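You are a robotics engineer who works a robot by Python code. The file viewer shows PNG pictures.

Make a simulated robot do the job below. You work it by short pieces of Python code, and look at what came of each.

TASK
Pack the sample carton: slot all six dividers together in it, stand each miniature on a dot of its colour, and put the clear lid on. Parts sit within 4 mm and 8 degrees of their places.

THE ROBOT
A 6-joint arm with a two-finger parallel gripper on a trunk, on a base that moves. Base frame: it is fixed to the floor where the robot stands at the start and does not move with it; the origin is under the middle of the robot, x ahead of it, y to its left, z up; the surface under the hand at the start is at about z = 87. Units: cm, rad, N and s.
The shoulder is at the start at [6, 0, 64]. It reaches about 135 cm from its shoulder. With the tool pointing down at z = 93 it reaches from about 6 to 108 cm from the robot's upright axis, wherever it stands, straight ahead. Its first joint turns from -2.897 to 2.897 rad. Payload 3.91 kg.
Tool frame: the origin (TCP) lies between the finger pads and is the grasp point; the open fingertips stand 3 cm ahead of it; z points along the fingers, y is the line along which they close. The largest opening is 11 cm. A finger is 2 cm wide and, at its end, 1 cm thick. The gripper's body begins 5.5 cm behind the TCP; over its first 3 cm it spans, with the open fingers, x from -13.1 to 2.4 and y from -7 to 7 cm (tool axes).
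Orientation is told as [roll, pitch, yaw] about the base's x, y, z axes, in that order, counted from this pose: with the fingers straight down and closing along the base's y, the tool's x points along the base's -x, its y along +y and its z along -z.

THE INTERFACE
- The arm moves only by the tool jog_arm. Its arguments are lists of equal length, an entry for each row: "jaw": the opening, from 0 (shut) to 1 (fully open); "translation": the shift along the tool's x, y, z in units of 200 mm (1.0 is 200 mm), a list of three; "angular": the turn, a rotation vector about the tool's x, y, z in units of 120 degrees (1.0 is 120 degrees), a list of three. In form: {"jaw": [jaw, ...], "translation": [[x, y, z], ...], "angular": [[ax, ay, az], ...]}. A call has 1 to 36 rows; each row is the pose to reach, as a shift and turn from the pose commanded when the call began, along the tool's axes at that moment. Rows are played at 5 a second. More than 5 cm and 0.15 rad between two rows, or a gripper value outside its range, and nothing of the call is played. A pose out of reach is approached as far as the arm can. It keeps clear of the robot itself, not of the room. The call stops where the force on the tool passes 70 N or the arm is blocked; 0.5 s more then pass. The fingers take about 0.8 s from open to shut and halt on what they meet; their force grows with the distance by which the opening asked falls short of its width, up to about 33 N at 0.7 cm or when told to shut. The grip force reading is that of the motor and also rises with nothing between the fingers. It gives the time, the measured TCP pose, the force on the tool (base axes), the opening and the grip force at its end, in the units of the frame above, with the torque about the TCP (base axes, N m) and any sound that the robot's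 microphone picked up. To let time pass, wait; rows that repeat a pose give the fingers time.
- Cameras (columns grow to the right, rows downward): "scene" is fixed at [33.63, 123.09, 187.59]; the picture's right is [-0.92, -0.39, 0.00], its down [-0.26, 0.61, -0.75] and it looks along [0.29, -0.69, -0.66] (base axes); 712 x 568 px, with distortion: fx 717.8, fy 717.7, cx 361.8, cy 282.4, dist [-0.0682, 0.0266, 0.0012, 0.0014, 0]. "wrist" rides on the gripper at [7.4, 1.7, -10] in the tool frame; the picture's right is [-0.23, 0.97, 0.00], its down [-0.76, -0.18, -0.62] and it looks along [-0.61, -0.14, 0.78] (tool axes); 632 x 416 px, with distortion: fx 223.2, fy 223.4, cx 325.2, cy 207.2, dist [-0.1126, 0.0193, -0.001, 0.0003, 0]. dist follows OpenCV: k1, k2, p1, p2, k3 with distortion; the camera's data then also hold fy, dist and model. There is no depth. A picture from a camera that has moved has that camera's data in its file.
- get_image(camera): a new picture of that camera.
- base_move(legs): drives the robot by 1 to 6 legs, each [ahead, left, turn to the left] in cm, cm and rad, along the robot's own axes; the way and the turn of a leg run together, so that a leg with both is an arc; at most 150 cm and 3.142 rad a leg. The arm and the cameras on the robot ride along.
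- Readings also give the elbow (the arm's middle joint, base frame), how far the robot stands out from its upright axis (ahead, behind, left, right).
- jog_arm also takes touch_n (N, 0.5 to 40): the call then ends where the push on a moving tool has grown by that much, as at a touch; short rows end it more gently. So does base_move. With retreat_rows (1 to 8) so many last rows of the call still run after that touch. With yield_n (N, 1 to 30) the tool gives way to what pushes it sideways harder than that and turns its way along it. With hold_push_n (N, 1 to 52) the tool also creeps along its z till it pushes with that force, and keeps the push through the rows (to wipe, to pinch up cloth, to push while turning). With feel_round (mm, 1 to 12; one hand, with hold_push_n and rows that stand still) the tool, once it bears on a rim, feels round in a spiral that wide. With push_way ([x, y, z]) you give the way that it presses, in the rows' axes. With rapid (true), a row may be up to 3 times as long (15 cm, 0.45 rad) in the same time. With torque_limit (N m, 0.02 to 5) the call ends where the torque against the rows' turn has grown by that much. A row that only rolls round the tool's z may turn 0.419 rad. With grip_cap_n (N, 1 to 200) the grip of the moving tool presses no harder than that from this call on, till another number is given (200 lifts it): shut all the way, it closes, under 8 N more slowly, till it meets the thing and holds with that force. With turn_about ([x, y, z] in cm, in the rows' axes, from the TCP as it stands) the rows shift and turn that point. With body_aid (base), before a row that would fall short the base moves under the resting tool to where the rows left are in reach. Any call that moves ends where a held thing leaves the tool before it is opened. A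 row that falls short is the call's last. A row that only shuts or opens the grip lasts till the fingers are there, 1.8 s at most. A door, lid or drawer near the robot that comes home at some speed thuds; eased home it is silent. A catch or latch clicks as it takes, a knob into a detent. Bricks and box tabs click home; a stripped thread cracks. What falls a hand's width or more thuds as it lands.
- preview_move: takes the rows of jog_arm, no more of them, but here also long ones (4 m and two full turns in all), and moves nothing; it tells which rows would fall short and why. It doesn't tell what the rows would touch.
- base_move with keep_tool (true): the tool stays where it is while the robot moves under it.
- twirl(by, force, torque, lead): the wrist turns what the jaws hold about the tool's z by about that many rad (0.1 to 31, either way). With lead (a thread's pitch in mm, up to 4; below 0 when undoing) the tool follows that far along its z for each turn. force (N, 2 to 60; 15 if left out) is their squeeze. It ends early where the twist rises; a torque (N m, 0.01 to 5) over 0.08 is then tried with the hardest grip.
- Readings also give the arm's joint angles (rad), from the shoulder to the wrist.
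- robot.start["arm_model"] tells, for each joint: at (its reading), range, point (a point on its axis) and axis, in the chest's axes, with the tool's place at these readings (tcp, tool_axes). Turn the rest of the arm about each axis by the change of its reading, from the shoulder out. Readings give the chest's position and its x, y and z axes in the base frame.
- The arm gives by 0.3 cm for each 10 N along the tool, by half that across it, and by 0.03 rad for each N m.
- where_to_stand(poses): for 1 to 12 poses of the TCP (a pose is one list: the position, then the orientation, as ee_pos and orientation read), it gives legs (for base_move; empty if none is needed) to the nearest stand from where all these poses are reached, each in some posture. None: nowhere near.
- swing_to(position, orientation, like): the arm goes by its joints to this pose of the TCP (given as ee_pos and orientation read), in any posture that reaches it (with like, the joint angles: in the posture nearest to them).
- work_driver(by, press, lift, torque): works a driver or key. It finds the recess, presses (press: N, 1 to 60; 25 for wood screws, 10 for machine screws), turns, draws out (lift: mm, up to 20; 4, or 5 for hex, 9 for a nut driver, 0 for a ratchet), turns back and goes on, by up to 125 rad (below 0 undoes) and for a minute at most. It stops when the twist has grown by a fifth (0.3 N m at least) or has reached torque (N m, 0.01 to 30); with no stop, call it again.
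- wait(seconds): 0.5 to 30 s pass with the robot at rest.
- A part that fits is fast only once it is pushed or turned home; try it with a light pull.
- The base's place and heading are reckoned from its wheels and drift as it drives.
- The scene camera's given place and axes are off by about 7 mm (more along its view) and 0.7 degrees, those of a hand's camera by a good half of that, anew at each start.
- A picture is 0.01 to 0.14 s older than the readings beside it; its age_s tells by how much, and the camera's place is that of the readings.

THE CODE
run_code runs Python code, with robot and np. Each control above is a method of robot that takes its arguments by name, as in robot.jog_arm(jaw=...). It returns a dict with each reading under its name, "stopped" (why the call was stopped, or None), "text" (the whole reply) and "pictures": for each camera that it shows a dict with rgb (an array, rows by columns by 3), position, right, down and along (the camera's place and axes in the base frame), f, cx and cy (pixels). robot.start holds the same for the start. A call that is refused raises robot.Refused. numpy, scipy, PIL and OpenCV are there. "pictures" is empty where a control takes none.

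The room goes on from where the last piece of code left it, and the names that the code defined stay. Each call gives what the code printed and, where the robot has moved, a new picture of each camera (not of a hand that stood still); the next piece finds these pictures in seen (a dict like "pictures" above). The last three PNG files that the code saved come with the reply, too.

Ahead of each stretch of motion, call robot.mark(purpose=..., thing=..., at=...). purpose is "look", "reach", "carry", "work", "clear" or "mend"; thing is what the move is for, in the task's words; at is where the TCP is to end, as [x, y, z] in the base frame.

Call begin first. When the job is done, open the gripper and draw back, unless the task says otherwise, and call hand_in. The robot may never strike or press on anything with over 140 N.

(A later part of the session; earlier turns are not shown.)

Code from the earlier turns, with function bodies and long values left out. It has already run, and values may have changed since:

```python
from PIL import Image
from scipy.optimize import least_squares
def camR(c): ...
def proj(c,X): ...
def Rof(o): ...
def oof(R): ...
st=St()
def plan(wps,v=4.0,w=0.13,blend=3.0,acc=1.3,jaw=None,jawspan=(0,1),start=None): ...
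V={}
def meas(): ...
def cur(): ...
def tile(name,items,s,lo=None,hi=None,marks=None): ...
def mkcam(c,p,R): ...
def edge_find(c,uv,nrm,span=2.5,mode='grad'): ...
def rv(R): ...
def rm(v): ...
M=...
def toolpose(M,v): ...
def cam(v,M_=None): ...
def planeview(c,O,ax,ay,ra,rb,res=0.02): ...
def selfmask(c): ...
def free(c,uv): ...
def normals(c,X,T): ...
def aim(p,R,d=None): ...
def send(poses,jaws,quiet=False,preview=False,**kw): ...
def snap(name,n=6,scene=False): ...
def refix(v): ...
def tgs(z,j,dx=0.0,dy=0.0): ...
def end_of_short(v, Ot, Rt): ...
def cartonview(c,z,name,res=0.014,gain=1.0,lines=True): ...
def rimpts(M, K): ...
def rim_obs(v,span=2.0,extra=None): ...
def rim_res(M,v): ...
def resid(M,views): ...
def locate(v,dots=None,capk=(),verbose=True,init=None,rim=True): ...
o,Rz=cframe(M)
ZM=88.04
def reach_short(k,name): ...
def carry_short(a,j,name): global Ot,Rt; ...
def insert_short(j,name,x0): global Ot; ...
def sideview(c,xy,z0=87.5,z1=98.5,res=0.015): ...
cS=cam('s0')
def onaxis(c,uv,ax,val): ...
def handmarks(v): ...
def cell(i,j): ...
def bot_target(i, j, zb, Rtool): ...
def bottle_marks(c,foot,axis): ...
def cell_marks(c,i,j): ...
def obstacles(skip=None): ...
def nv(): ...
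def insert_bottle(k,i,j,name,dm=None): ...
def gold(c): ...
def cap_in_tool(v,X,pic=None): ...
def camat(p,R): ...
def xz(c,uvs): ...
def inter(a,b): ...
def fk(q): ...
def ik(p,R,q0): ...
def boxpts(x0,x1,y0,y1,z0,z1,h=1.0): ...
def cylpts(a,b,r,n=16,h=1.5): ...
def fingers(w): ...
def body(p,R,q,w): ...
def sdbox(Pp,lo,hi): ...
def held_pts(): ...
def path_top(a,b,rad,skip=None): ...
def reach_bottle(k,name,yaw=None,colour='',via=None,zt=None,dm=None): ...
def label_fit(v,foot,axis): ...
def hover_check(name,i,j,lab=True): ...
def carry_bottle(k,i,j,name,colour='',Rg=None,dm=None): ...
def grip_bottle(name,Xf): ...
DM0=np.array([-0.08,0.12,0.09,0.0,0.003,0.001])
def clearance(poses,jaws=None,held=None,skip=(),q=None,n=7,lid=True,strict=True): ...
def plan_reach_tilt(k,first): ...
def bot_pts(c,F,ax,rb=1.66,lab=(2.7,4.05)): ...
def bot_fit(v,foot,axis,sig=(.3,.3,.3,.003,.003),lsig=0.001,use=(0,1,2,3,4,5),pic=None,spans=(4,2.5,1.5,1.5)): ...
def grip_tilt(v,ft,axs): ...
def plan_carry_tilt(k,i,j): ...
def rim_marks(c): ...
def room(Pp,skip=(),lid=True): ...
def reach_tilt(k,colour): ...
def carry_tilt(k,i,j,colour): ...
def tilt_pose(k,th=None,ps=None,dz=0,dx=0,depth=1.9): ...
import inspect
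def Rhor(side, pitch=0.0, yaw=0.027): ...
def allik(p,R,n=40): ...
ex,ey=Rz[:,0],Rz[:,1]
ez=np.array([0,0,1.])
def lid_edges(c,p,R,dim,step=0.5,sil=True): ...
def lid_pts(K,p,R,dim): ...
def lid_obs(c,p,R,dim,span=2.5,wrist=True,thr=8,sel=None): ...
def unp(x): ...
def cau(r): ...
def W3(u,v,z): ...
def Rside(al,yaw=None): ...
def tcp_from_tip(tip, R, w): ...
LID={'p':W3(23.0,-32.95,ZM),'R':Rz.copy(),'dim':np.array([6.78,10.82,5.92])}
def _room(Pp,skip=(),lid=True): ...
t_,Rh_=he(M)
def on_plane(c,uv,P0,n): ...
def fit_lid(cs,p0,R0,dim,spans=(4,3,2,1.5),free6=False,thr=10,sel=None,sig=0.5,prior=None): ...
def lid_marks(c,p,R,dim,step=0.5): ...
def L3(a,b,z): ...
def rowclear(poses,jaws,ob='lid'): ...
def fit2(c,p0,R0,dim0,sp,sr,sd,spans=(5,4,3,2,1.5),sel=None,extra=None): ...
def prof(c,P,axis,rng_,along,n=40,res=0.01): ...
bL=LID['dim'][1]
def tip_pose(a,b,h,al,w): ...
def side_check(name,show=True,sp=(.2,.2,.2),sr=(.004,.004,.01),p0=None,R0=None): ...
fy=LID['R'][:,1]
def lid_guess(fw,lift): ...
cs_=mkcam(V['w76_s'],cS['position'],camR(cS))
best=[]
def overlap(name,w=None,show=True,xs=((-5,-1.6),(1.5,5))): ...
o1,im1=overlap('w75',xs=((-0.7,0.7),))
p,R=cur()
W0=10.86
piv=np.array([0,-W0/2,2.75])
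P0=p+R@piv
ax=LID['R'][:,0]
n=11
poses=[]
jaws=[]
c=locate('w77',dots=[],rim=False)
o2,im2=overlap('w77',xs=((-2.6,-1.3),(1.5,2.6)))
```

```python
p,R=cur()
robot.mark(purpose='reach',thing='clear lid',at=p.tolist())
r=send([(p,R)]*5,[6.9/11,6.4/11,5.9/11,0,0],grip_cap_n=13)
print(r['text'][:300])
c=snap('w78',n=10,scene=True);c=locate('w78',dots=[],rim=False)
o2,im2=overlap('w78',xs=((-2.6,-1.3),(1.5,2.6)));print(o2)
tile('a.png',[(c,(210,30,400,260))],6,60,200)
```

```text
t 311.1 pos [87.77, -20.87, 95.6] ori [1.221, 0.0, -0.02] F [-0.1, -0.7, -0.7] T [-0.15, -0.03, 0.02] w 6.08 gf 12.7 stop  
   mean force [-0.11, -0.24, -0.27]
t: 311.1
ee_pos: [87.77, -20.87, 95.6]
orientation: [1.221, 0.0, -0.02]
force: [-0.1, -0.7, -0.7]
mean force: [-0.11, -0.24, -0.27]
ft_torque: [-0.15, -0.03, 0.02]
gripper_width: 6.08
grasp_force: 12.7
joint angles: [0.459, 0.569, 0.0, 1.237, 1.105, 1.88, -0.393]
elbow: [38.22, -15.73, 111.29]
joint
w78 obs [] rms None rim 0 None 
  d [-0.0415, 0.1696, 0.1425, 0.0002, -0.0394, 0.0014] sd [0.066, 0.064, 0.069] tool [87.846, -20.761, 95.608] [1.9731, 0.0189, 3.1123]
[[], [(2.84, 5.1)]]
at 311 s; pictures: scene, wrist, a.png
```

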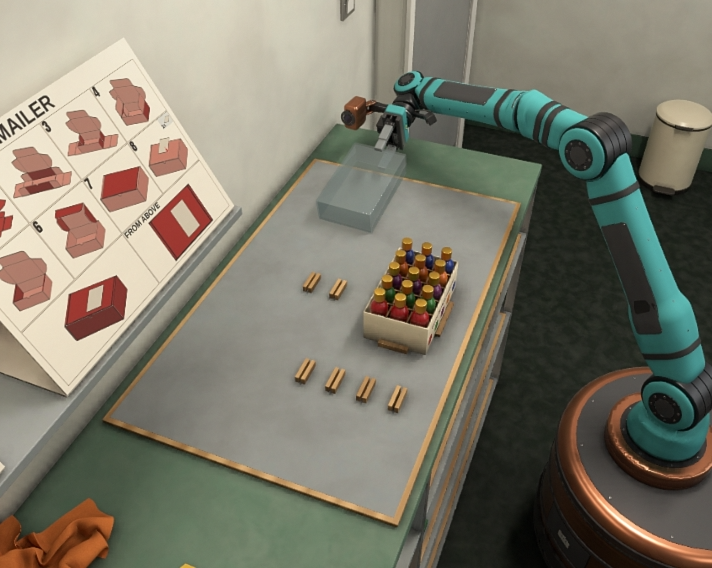

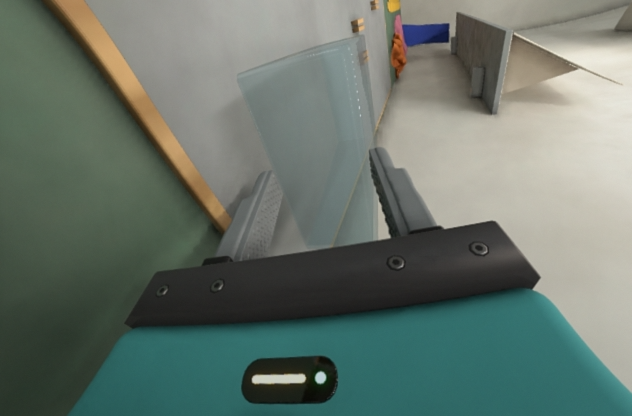

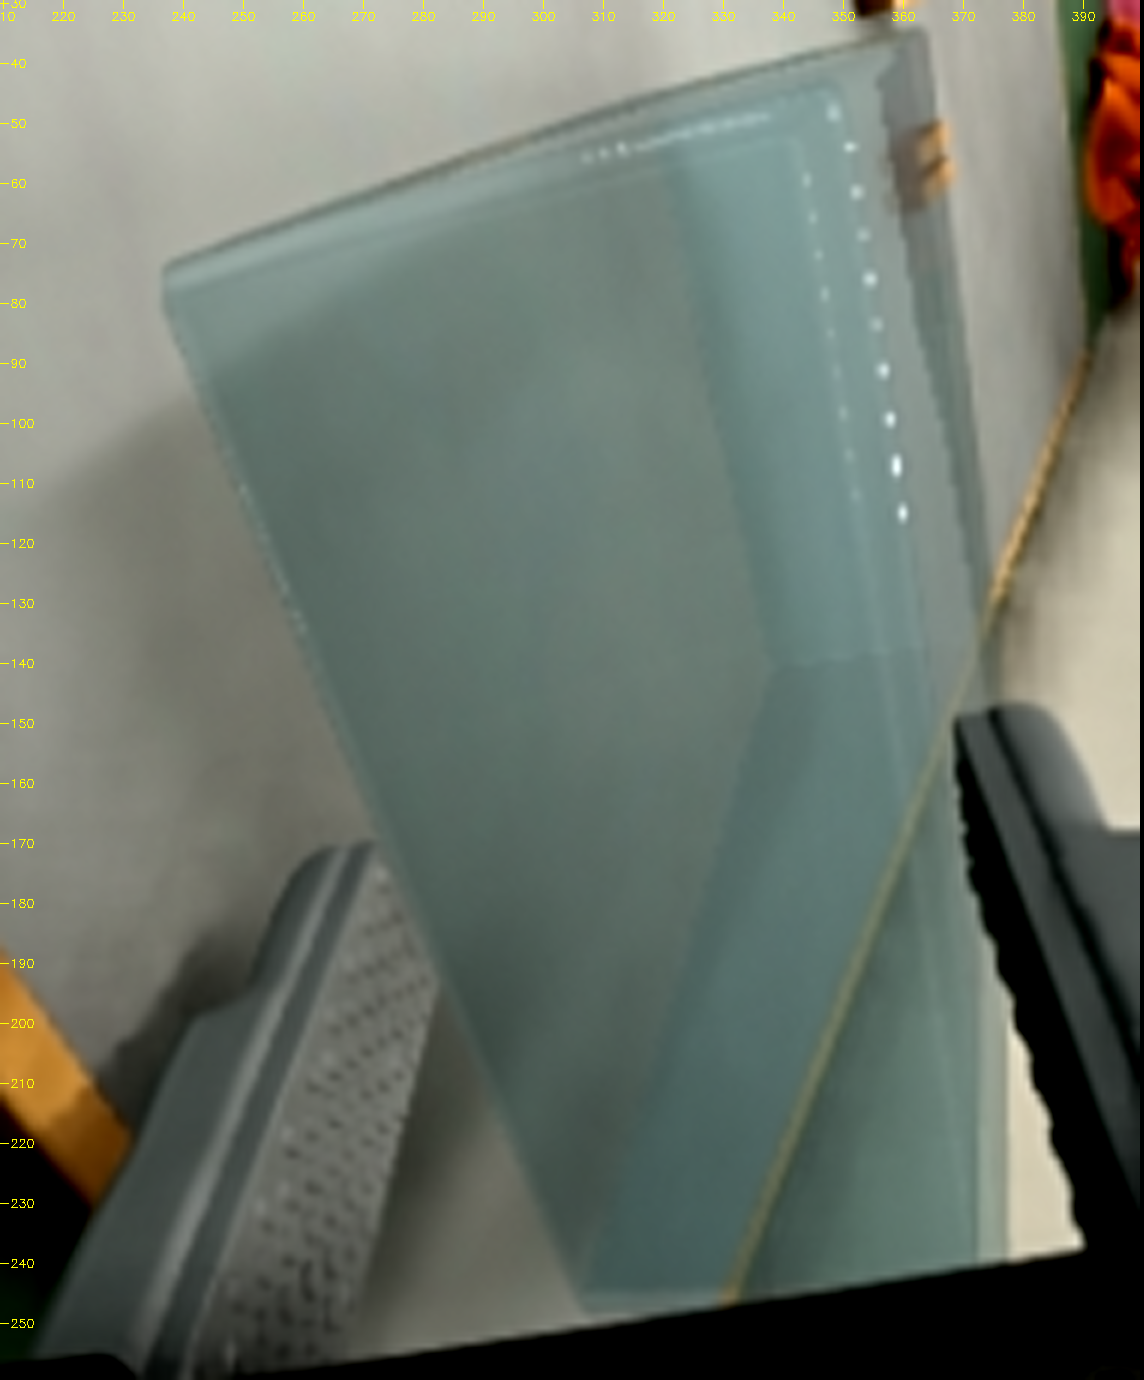

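```python
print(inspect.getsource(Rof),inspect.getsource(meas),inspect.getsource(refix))
R0=np.diag([-1.,1,-1])
import types
used=set()
def names(co):
    s=set(co.co_names)
    for k in co.co_consts:
        if isinstance(k,types.CodeType): s|=names(k)
    return s
G=dict(globals())
for k,v in G.items():
    if isinstance(v,types.FunctionType) and v.__globals__ is globals(): used|={(n_,k) for n_ in names(v.__code__) if n_ in G and not isinstance(G[n_],(types.FunctionType,types.ModuleType,type))}
mine={'t_','Rh_','c0','x','B','OB','W0','P0','AL','Rp','Rv','n','f','g','ax','sc','am','rng','P','Pe','im','best','path','tip','t0','dz','R0','p0','ct','mk','s','q','e','r','p','R','c','t','I','ex','ey','ez','fy','bL','ZT','LV','xl','pl','Rl','dl','o1','o2','piv','G','WO','rc','qs','qn','pe','pa','dim','ims','cb','cN','w','k'}
print(sorted(u for u in used if u[0] in mine))
print(oof(meas()[1]),oof(cur()[1]))
```

```text
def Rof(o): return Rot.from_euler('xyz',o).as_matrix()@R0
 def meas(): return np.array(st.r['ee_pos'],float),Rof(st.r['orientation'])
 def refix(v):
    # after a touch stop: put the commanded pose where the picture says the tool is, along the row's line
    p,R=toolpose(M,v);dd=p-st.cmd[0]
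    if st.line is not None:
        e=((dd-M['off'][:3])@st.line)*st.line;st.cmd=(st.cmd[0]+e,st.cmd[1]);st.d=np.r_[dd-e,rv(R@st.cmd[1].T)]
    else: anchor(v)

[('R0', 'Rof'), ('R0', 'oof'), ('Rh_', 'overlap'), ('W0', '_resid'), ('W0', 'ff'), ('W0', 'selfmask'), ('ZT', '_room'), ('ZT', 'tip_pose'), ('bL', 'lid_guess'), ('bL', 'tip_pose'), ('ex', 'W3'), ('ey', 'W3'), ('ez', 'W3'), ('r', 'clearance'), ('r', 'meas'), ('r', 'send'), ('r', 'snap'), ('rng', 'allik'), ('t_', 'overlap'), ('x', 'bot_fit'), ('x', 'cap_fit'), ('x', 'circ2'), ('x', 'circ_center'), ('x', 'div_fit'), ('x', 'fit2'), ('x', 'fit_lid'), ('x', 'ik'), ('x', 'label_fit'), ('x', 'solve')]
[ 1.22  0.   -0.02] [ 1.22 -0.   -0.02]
at 311 s; pictures: none, as the robot has not moved
```

```python
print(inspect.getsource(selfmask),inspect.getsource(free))
W0=V['w0']
for nme in('w77','w78'):
    V[nme]['tR']=Rof([1.218,-0.001,-0.022]) if nme=='w77' else meas()[1]
    locate(nme,dots=[],rim=False,init=DM0.copy())
```

```text
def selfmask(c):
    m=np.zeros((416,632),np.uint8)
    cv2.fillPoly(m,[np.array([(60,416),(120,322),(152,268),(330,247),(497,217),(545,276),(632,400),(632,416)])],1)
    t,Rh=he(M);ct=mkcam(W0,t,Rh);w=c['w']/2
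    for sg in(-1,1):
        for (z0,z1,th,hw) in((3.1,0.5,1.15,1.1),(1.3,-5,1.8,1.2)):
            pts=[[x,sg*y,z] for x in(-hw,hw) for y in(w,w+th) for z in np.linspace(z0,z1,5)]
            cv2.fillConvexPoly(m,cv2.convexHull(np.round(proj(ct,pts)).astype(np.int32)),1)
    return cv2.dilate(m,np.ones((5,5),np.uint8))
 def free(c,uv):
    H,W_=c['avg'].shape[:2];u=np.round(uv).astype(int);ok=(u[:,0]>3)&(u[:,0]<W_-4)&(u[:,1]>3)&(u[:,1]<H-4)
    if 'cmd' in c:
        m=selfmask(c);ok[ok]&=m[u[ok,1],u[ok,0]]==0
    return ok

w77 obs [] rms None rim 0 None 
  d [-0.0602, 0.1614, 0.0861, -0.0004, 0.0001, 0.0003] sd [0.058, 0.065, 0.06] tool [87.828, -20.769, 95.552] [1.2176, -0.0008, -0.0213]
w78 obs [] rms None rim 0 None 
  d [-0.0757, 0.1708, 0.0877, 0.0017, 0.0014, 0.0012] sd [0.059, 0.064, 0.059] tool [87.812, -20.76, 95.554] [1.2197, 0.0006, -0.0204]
at 311 s; pictures: none, as the robot has not moved
```

```python
def lid_obs2(c,p,R,dim,span,wrist,thr,sel=None,sil=True):
    K=lid_edges(c,p,R,dim,0.5,sil);X=lid_pts(K,p,R,dim);T=R.T[K[:,3].astype(int)]
    Y=(X-c['position'])@camR(c);ok=(Y[:,2]>1)&(np.hypot(Y[:,0],Y[:,1])<2.0*Y[:,2])
    K,X,T=K[ok],X[ok],T[ok];uv,nn=normals(c,X,T);h,w=c['avg'].shape[:2]
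    ok=(uv[:,0]>6)&(uv[:,0]<w-6)&(uv[:,1]>6)&(uv[:,1]<h-6)
    if wrist: ok&=free(c,np.clip(uv,0,[w-1,h-1]))
    if sel is not None: ok&=sel(K,uv)
    K,uv,nn=K[ok],uv[ok],nn[ok];off,sg=edge_find(c,uv,nn,span);ok=sg>thr
    return K[ok],(uv+nn*off[:,None])[ok],nn[ok]
def inhand_pose(g,w):
    # g: lateral offset, s, alpha_rel, yaw_rel, roll_rel, lift -> lid pose in the tool frame
    Rb=Rside(g[2],0).T@rm(np.array([0,g[4],g[3]]))
    near=np.array([g[0],-w/2+g[5],3-g[1]]);return near+Rb[:,1]*bL,Rb
def fit_hand(name,g0,sg=(.3,.1,.05,.03,.01,.05),scene=True,spans=(3,2,1.5),thr=8):
    c=cam(name);p,R=toolpose(M,name);w=V[name]['w'];cs=[(c,True,1.0)]
    if scene: cs.append((mkcam(V[name+'_s'],cS['position'],camR(cS)),False,1.0))
    x=np.zeros(9);g0=np.array(g0,float)
    def un(x,k):
        a,b=inhand_pose(g0+x[:6],w);return p+R@a+(x[6:] if k else 0),R@b
    for span in spans:
        OB=[lid_obs2(cc,*un(x,k),LID['dim'],span,wr,thr) for k,(cc,wr,_) in enumerate(cs)]
        def f(x): return np.r_[np.concatenate([cau(((proj(cc,lid_pts(K,*un(x,k),LID['dim']))-t)*nn).sum(1)/0.5) for k,((cc,_,_),(K,t,nn)) in enumerate(zip(cs,OB))]),x[:6]/np.array(sg),x[6:]/0.08]
        s=least_squares(f,x);x=s.x
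    g=g0+x[:6];print(name,'g',g.round(3).tolist(),'scene off',x[6:].round(2),'n',[len(b[0]) for b in OB],'med',np.median(np.abs(s.fun)).round(2))
    return g,[un(x,k) for k in range(len(cs))],cs
g78,ps,cs=fit_hand('w78',[0,0.22,0.175,0,0,0]);print('far z',(ps[0][0]+ps[0][1][:,1]*bL)[2])
p,R=cur();ax=LID['R'][:,0];tilt=0.35-g78[2]
pe=p+2.2*ez+1.5*fy-0.8*ex
robot.mark(purpose='carry',thing='clear lid',at=W3(0,-14,99).tolist())
poses,jaws=plan([(pe,rm(ax*tilt*0.75)@R)],v=1.0,w=0.035,acc=0.4)
r=send(poses,jaws)
c=snap('w79',n=10,scene=True);c=locate('w79',dots=[],rim=False)
g79,ps,cs=fit_hand('w79',g78)
print(overlap('w79',show=False,xs=((-2.6,-1.3),(1.5,2.6))))
tile('a.png',[(cs[0][0],(210,25,400,260))],5,60,200,[lid_marks(cs[0][0],*ps[0],LID['dim'])])
tile('b.png',[(cs[1][0],(305,120,420,235))],8,60,190,[lid_marks(cs[1][0],*ps[1],LID['dim'])])
```

```text
w78 g [0.028, 0.239, 0.174, -0.001, -0.004, -0.018] scene off [ 0.03 -0.04  0.03] n [103, 159] med 0.23
far z 87.91596108946955
t 312.7 pos [87.07, -19.42, 97.8] ori [1.354, 0.0, -0.022] F [0.0, -0.3, -1.3] T [-0.12, -0.02, -0.02] w 6.08 gf 12.4 stop  
w79 obs [] rms None rim 0 None 
  d [-0.0437, 0.1101, 0.105, 0.0023, 0.0015, 0.0003] sd [0.058, 0.072, 0.058] tool [87.079, -19.342, 97.771] [1.3523, 0.0005, -0.0214]
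w79 g [0.027, 0.276, 0.172, -0.001, -0.001, -0.002] scene off [-0.01 -0.01 -0.06] n [103, 159] med 0.26
[[(2.9, 6.3)], [(2.84, 6.9), (3.3, 3.1)]]
at 313 s; pictures: scene, wrist, a.png, b.png
```

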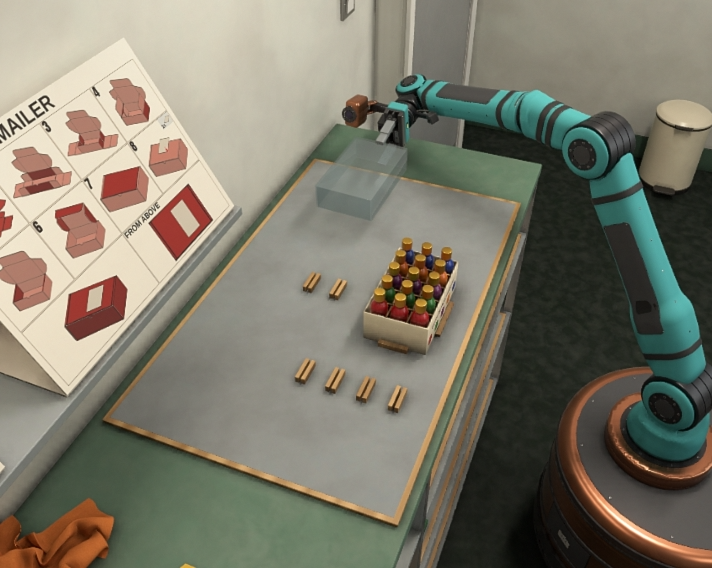

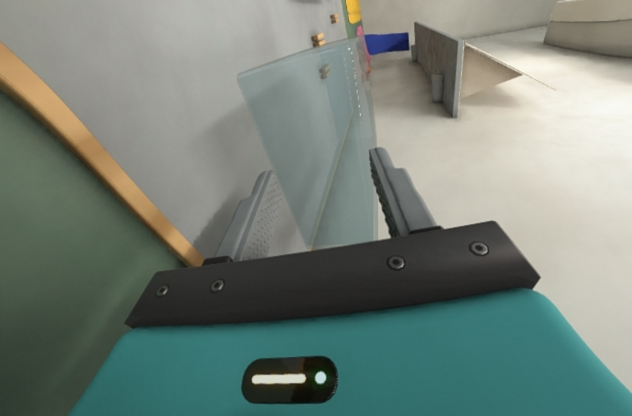

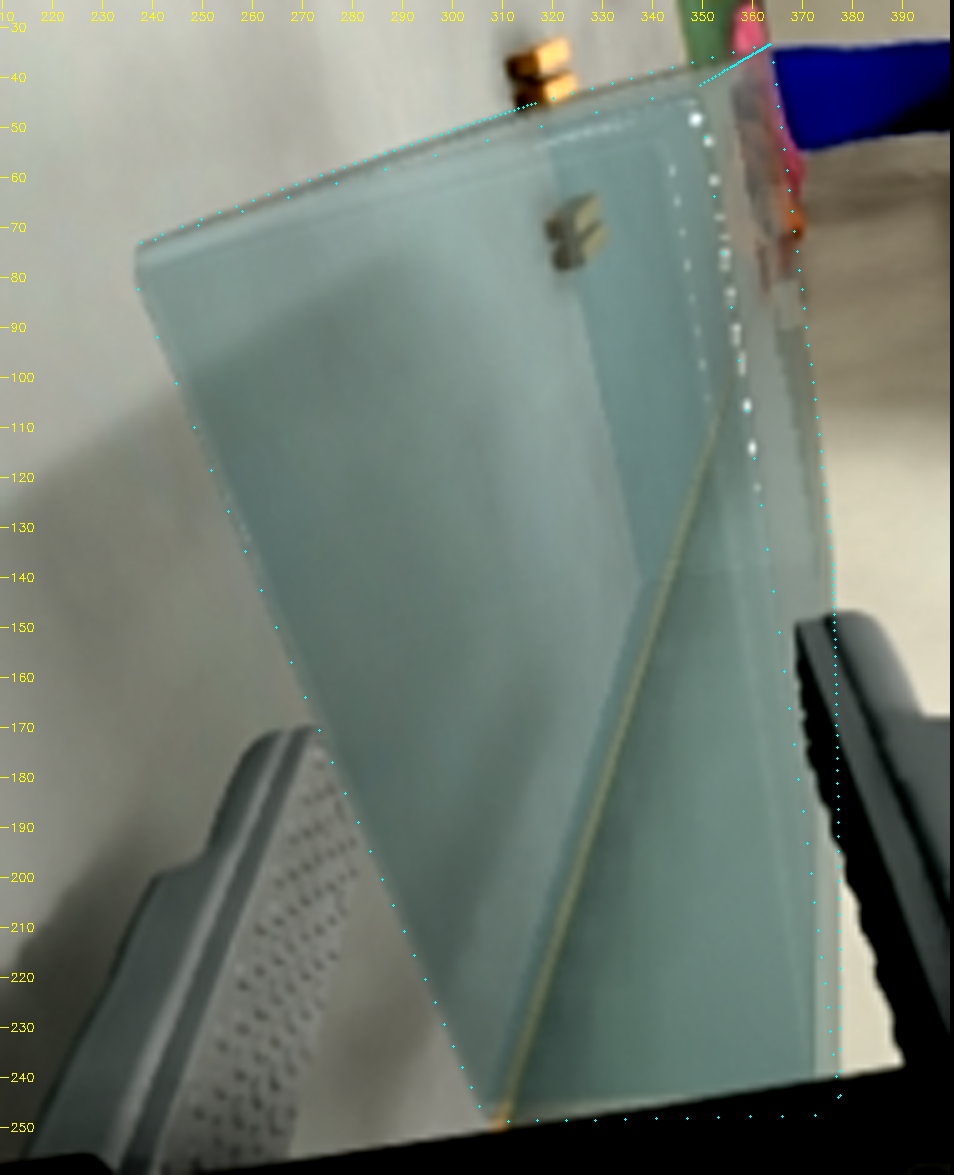

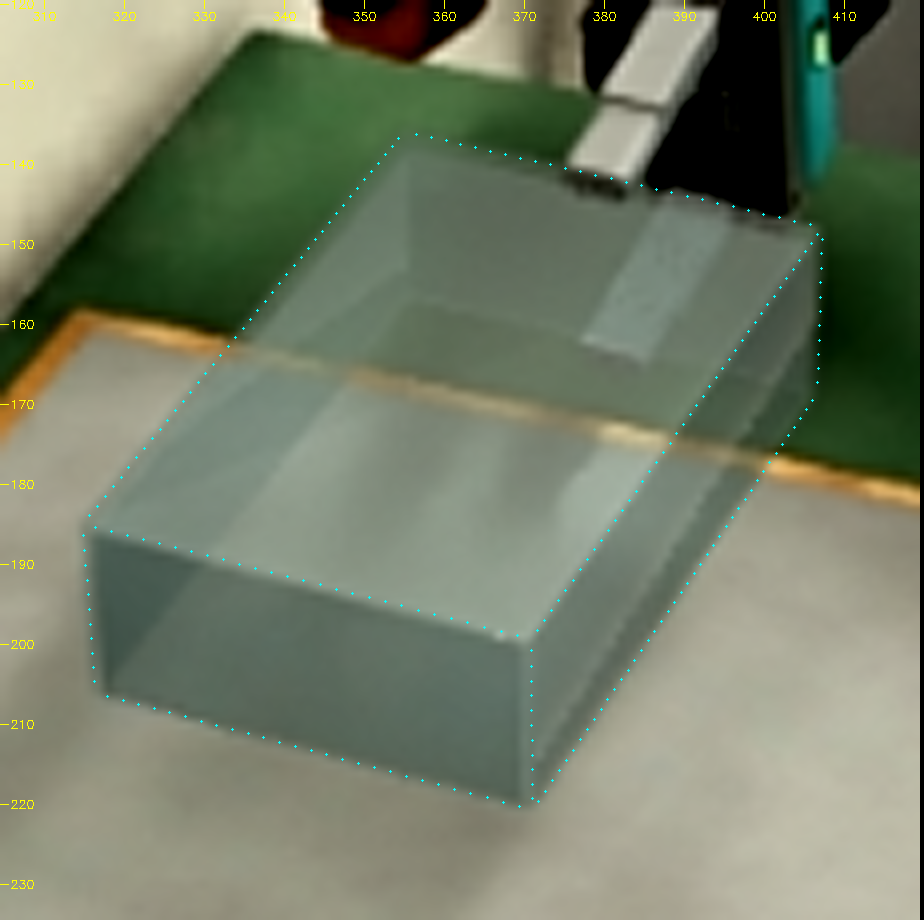

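```python
st.g=0.5*(g78+g79);st.g[2]=g79[2];st.wl=6.08
def lid_target(u,vn,zn,tilt=0.0,yaw=0.0,roll=0.0):
    """near rim edge's middle at (u,vn,zn); tilt>0: far end up"""
    Rl=Rz@rm(np.array([0,0,yaw]))@rm(np.array([tilt,0,0]))@rm(np.array([0,roll,0]))
    a,b=inhand_pose(st.g,st.wl);R=Rl@b.T;pc=W3(u,vn,zn)+Rl[:,1]*bL
    return pc-R@a,R
def lid_state(p,R,g=None):
    a,b=inhand_pose(st.g if g is None else g,st.wl);pc=p+R@a;Rl=R@b
    n_=Rz.T@(pc-Rl[:,1]*bL-[o[0],o[1],0]);f_=Rz.T@(pc+Rl[:,1]*bL-[o[0],o[1],0])
    return n_,f_,rv(Rz.T@Rl)
print(lid_state(*toolpose(M,'w79')))
a_,b_=inhand_pose(st.g,st.wl);dm=LID['dim']
ring=np.vstack([boxpts(-dm[0],dm[0],s*(dm[1]-0.6),s*dm[1],0,dm[2],0.5) for s in(-1,1)]+[boxpts(s*(dm[0]-0.6),s*dm[0],-dm[1],dm[1],0,dm[2],0.5) for s in(-1,1)])
held=a_+ring@b_.T
st.d=0.5*(st.d+DM0)
wps=[aim(*lid_target(15,-34,100.8,-0.01,-0.04)),aim(*lid_target(0,-10.95,101.3,0,0)),aim(*lid_target(0,-10.95,96.1,0.0,0))]
poses,jaws=plan(wps,v=2.6,w=0.06,blend=[6,1.6],acc=0.5)
clearance(poses,jaws,held=held,lid=False)
print([round(min(float(d.min()) for k_,d in room(pp+st.d[:3]+held@RR.T,lid=False).items()),1) for pp,RR in poses])
r=send(poses,jaws,preview=True)
```

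```text
(array([ 21.52, -40.89,  94.2 ]), array([ 22.6 , -19.28,  93.19]), array([-0.05, -0.  , -0.05]))
rows 21 ik err 0.0 max dq 0.05 q end [ 0.18  0.08  0.    1.95  1.32  1.68 -0.48] room (9.7, ('copper', 'wall')) [(('held', 'R1'), (0.1, 20)), (('held', 'R2'), (0.1, 20)), (('held', 'R3'), (0.1, 20)), (('held', 'G1'), (0.3, 20)), (('held', 'B1'), (0.3, 20)), (('held', 'O3'), (0.3, 20)), (('held', 'P2'), (0.3, 20))]
[5.4, 6.1, 7.2, 8.3, 6.8, 5.8, 3.9, 2.4, 2.0, 2.1, 2.2, 2.2, 2.3, 2.4, 2.4, 2.5, 2.4, 1.1, 0.9, 0.5, 0.2]
every row is in reach
at 313 s; pictures: scene, wrist
```

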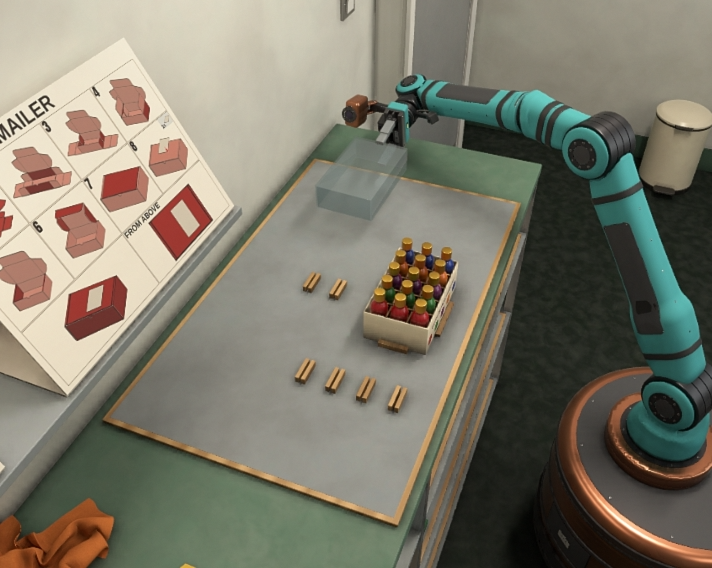

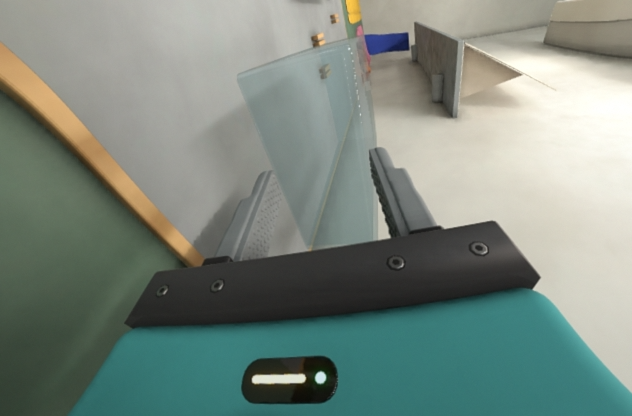

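```python
wps=[aim(*lid_target(15,-34,100.8,-0.01,-0.04)),aim(*lid_target(0,-10.9,101.4,0,0)),aim(*lid_target(0,-10.9,96.9,0.0,0))]
poses,jaws=plan(wps,v=2.4,w=0.06,blend=[6,1.4],acc=0.45)
print([round(min(float(d.min()) for k_,d in room(pp+st.d[:3]+held@RR.T,lid=False).items()),1) for pp,RR in poses])
robot.mark(purpose='carry',thing='clear lid',at=lid_target(0,-10.9,93.6)[0].tolist())
r=send(poses,jaws)
c=snap('w80',n=12,scene=True);c=locate('w80',dots=[],rim=False)
g80,ps,cs=fit_hand('w80',g79)
print(lid_state(*toolpose(M,'w80'),g80))
def box_marks(c,z=(94.83,),step=0.4):
    X=np.array([W3(u,v,zz) for zz in z for u,v in [(s*6.4,t) for s in(-1,1) for t in np.arange(-10.5,10.51,step)]+[(t,s*10.5) for s in(-1,1) for t in np.arange(-6.4,6.41,step)]]+[W3(s*6.4,-10.5,zz) for s in(-1,1) for zz in np.arange(88.2,94.8,step)])
    return proj(c,X)
tile('a.png',[(cs[0][0],(130,20,400,260))],5,40,220,[np.vstack([lid_marks(cs[0][0],*ps[0],LID['dim']),box_marks(cs[0][0])])])
tile('b.png',[(cs[1][0],(350,215,480,360))],8,40,220,[lid_marks(cs[1][0],*ps[1],LID['dim'])])
```

```text
[5.4, 6.1, 7.1, 8.3, 7.1, 6.0, 4.5, 2.9, 2.1, 2.1, 2.2, 2.3, 2.3, 2.4, 2.4, 2.5, 2.6, 2.6, 1.5, 0.9, 0.9, 0.8]
t 317.9 pos [64.74, 9.88, 100.38] ori [1.397, 0.006, 0.03] F [0.4, -0.7, -1.2] T [-0.13, 0.03, -0.03] w 6.08 gf 12.4 stop  
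w80 obs [] rms None rim 0 None 
  d [-0.1031, 0.1733, 0.1281, -0.0013, 0.0056, 0.0024] sd [0.064, 0.06, 0.066] tool [64.821, 9.949, 100.405] [1.3965, 0.0059, 0.0303]
w80 g [0.026, 0.354, 0.171, -0.001, 0.001, 0.008] scene off [ 0.15  0.07 -0.07] n [95, 148] med 0.35
(array([ -0.05, -10.94,  96.96]), array([-0.09, 10.72, 96.89]), array([-0.  ,  0.01,  0.  ]))
at 318 s; pictures: scene, wrist, a.png, b.png
```

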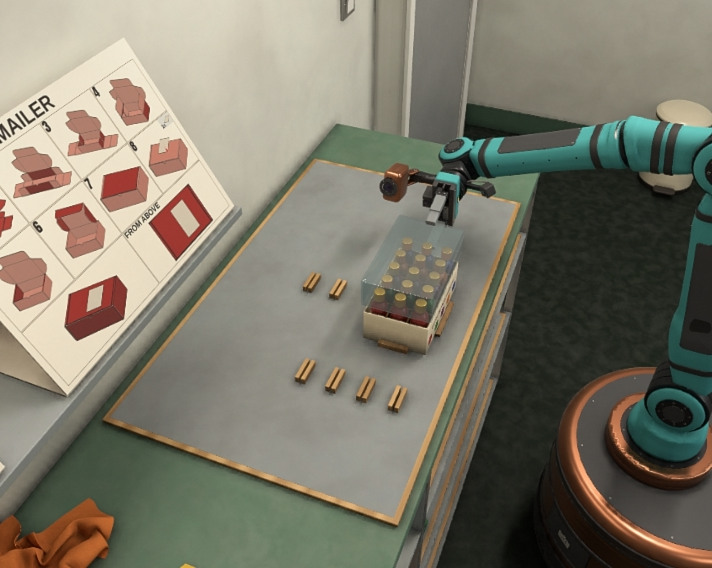

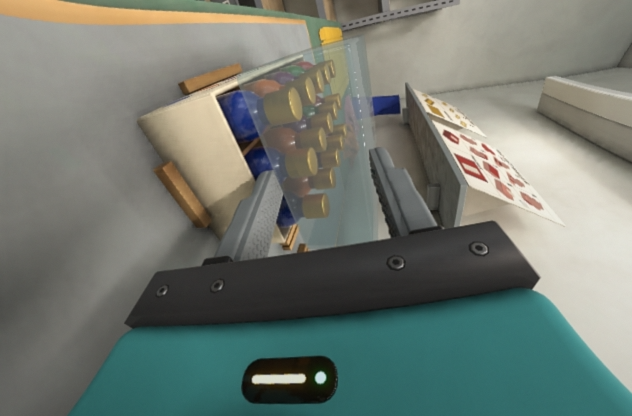

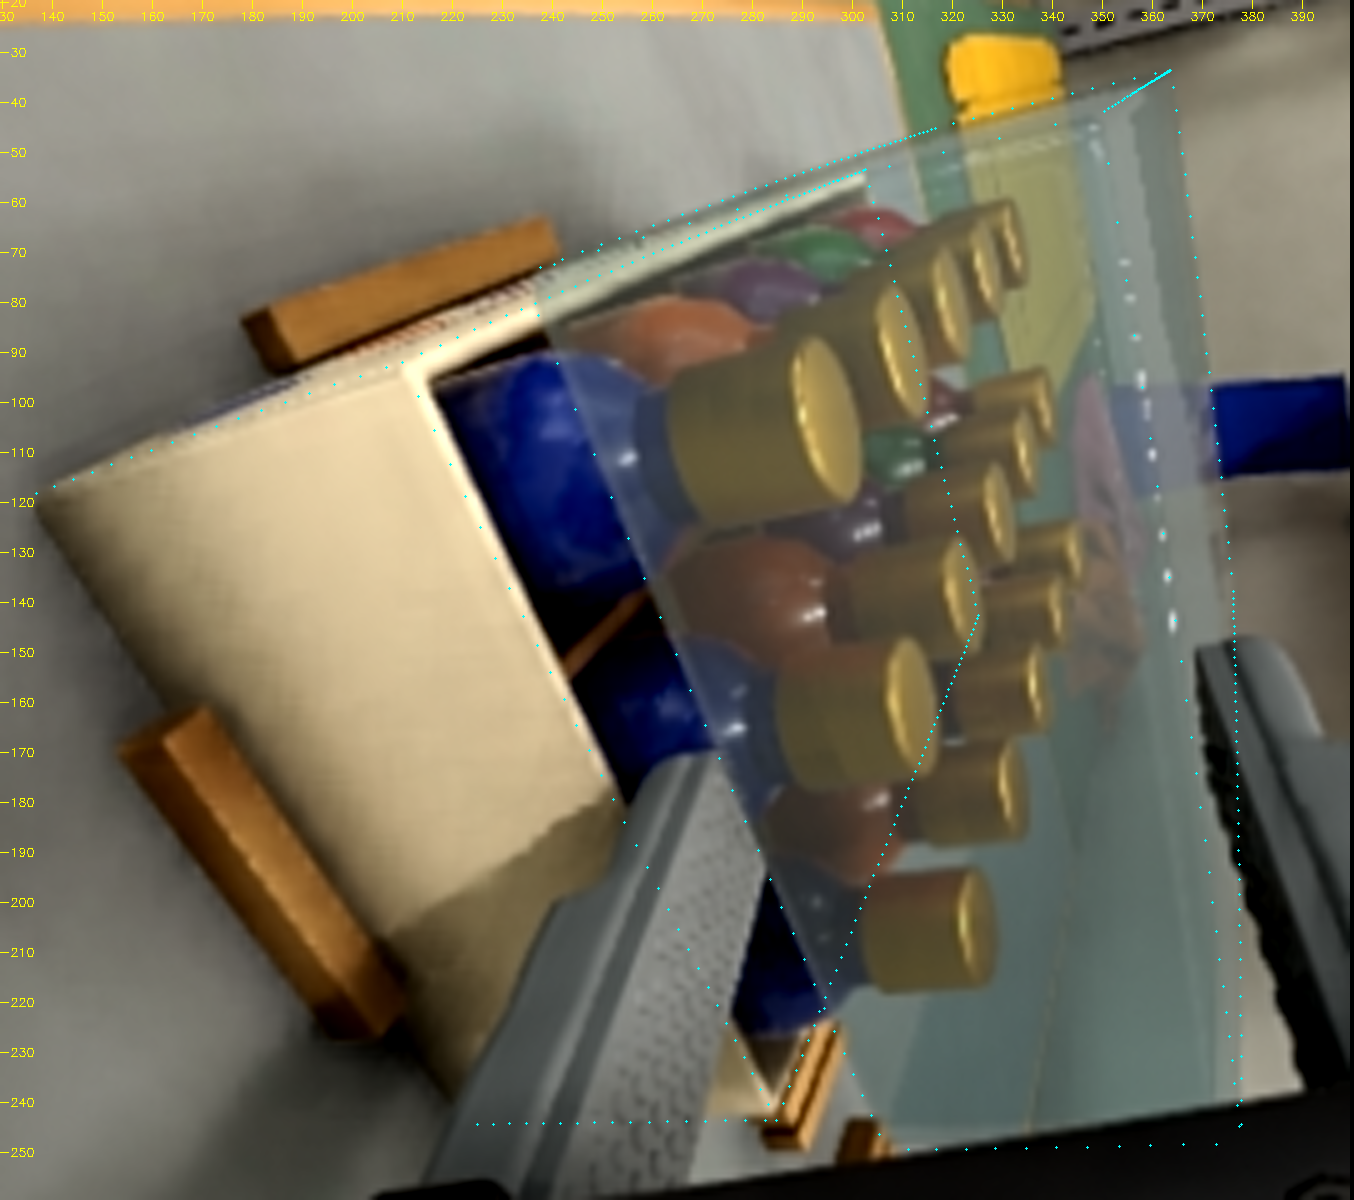

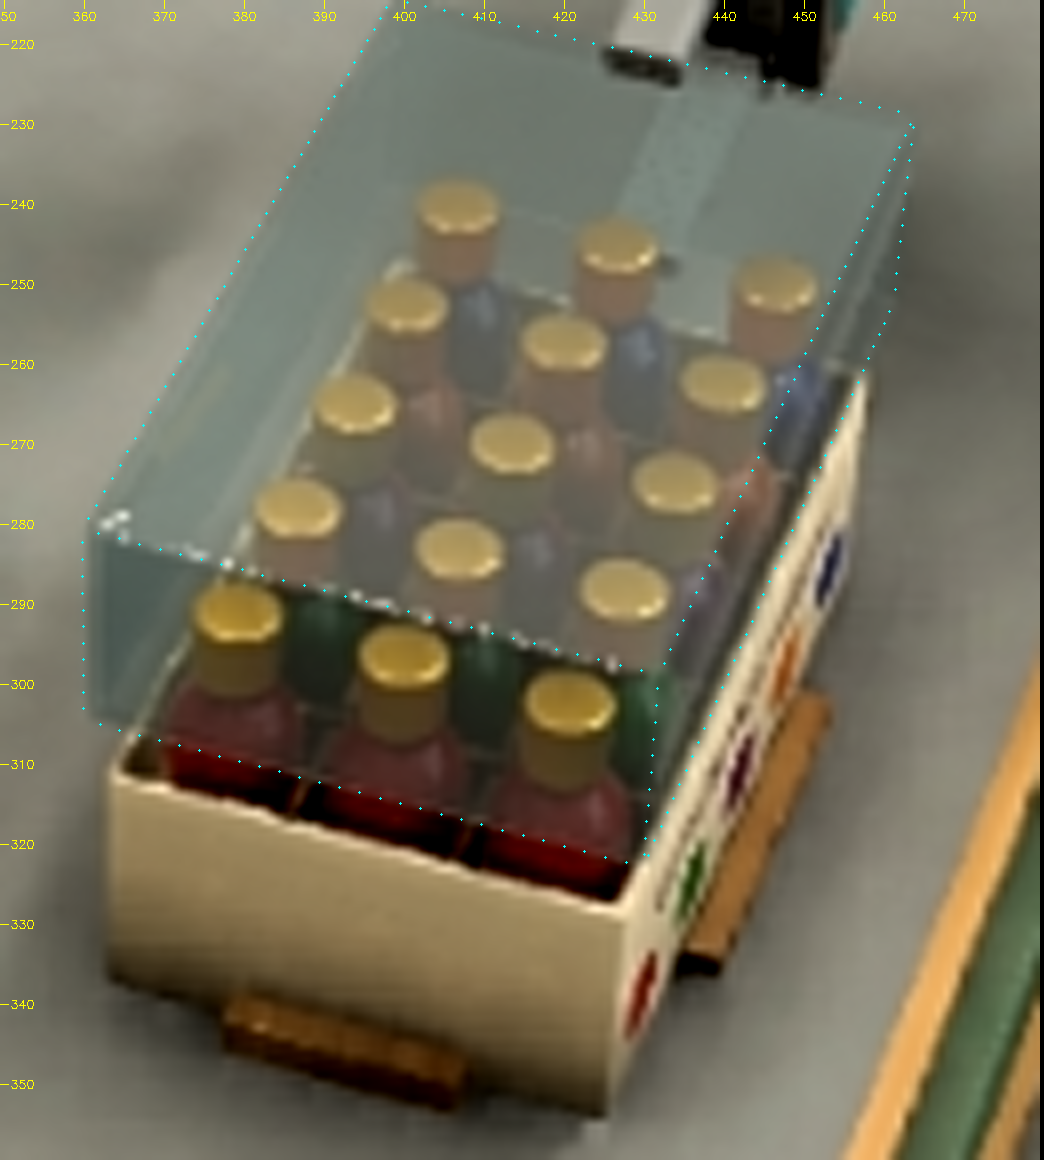

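```python
def seg_pts(segs,step=0.4):
    P_=[];T_=[];I_=[]
    for k,(a,b) in enumerate(segs):
        a,b=np.array(a,float),np.array(b,float);L=np.linalg.norm(b-a);m=max(2,int(L/step)+1)
        for t in np.linspace(0,1,m): P_.append(a+(b-a)*t);T_.append((b-a)/L);I_.append(k)
    return np.array(P_),np.array(T_),np.array(I_)
def fit_segs(c,segs,p0,Rr0,sp,sr,wrist,spans=(2.5,2,1.5),thr=10,step=0.4,verbose=True):
    PL,TL,IL=seg_pts(segs,step);x=np.zeros(6);un=lambda x:(p0+x[:3],rm(x[3:])@Rr0)
    for span in spans:
        p,R=un(x);uv,nn=normals(c,p+PL@R.T,TL@R.T);ok=free(c,uv) if wrist else np.ones(len(uv),bool)
        uv[~ok]=50;off,sg=edge_find(c,uv,nn,span);ok&=sg>thr;t=uv+nn*off[:,None]
        def res(x): p,R=un(x);return ((proj(c,p+PL[ok]@R.T)-t[ok])*nn[ok]).sum(1)
        s=least_squares(lambda x:np.r_[cau(res(x)/0.4),x/np.r_[sp,sr]],x);x=s.x
    e=res(x)
    if verbose: print(' x',x.round(3).tolist(),'per seg',[(int((IL[ok]==k).sum()),round(float(np.median(e[IL[ok]==k])),2)) if (IL[ok]==k).any() else None for k in range(len(segs))])
    p,R=un(x);return p,R,proj(c,p+PL[ok]@R.T)
hz=94.83-ZM
CW=[((-5.9,-10.2,hz),(-0.8,-10.2,hz)),((-6.1,-10.0,hz),(-6.1,-7.5,hz)),((-6.1,-4,hz),(-6.1,9.5,hz)),((-6.4,-10.2,0),(-6.4,-5.5,0)),((-6.0,-10.5,0),(-3.6,-10.5,0)),((3.2,-10.2,hz),(5.9,-10.2,hz)),((6.1,-10.0,hz),(6.1,-9.0,hz))]
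CS=[((-5.8,10.2,hz),(5.8,10.2,hz)),((6.4,10.5,0.6),(6.4,10.5,hz-0.5)),((-6.4,10.3,0),(-6.4,4.6,0)),((-6.4,-10.0,0),(-6.4,-5.5,0)),((-5.9,10.5,0),(-3.6,10.5,0)),((5.9,10.5,0),(3.6,10.5,0)),((-6.1,9.8,hz),(-6.1,7,hz)),((6.1,9.9,hz),(6.1,9.0,hz))]
def lid_segs(dim,wrist):
    a,b,H=dim
    if wrist: return [((-a,-b+0.5,0),(-a,b-0.5,0)),((-a+0.6,-b,0),(-1.6,-b,0)),((1.8,-b,0),(a-0.6,-b,0)),((a,-b,0.5),(a,-b,H-0.5)),((-a+0.6,b,H),(a-0.6,b,H)),((a,-b+0.4,H),(a,-b+4,H)),((-a,b,0.5),(-a,b,H-0.5))]
    return [((a,b,0.5),(a,b,H-0.5)),((a,-b+0.6,H),(a,b-0.6,H)),((-a,-b,0.5),(-a,-b,H-0.5)),((a-0.5,-b,H),(2,-b,H)),((-a+0.5,-b,H),(-3,-b,H)),((a-0.5,b,0),(-a+0.5,b,0)),((-a+0.5,b,H),(a-0.5,b,H))]
def relcheck(name,g,show=True,CWx=None,CSx=None):
    c=cam(name);c2=mkcam(V[name+'_s'],cS['position'],camR(cS));p,R=toolpose(M,name);a,b=inhand_pose(g,st.wl);out=[];mks=[]
    for cc,wr in((c,True),(c2,False)):
        pc,Rc,m1=fit_segs(cc,((CWx or CW) if wr else (CSx or CS)),W3(0,0,ZM),Rz,(.15,.15,.1),(.003,.003,.004),wr)
        pl,Rl,m2=fit_segs(cc,lid_segs(LID['dim'],wr),p+R@a+(pc-W3(0,0,ZM))*(not wr),R@b,(.12,.1,.08),(.003,.003,.004),wr,thr=7)
        n_=Rc.T@(pl-Rl[:,1]*bL-pc)-[0,0,hz];f_=Rc.T@(pl+Rl[:,1]*bL-pc)-[0,0,hz]
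        print('wrist' if wr else 'scene','near',n_.round(2),'far',f_.round(2),'rot',rv(Rc.T@Rl).round(4).tolist());out.append((n_,f_,rv(Rc.T@Rl),pc,Rc));mks.append(np.vstack([m1,m2]))
    if show:
        tile('a.png',[(c,(130,20,400,260))],5,40,220,[mks[0]]);tile('b.png',[(c2,(350,205,480,360))],8,40,220,[mks[1]])
    return out
out=relcheck('w80',st.g)
```

```text
x [-0.008, -0.145, 0.03, -0.002, -0.003, 0.0] per seg [(13, -0.07), (7, 0.0), (34, -0.02), (8, 0.32), (6, 0.11), (2, 0.57), (3, -0.91)]
 x [0.005, -0.093, 0.028, -0.001, 0.003, -0.0] per seg [(43, -0.06), (12, -0.02), (10, 0.08), None, (31, -0.0), (5, 0.12), (10, 0.31)]
wrist near [ -0.02 -10.82   2.07] far [-0.05 10.84  2.06] rot [-0.0006, 0.0093, 0.0013]
 x [0.022, -0.019, -0.031, 0.001, -0.002, 0.002] per seg [(29, 0.02), (15, 0.25), (12, -0.31), (12, 0.16), (5, -0.96), (5, 0.77), (8, 0.08), (3, -0.43)]
 x [0.094, 0.04, 0.036, -0.008, -0.002, 0.001] per seg [(13, 0.6), (51, 0.06), (8, -0.61), (11, -0.62), (5, -0.08), (32, 0.07), (32, -0.1)]
scene near [  0.05 -10.8    2.23] far [ 0.02 10.86  1.98] rot [-0.0112, 0.0036, 0.0013]
at 318 s; pictures: a.png, b.png
```

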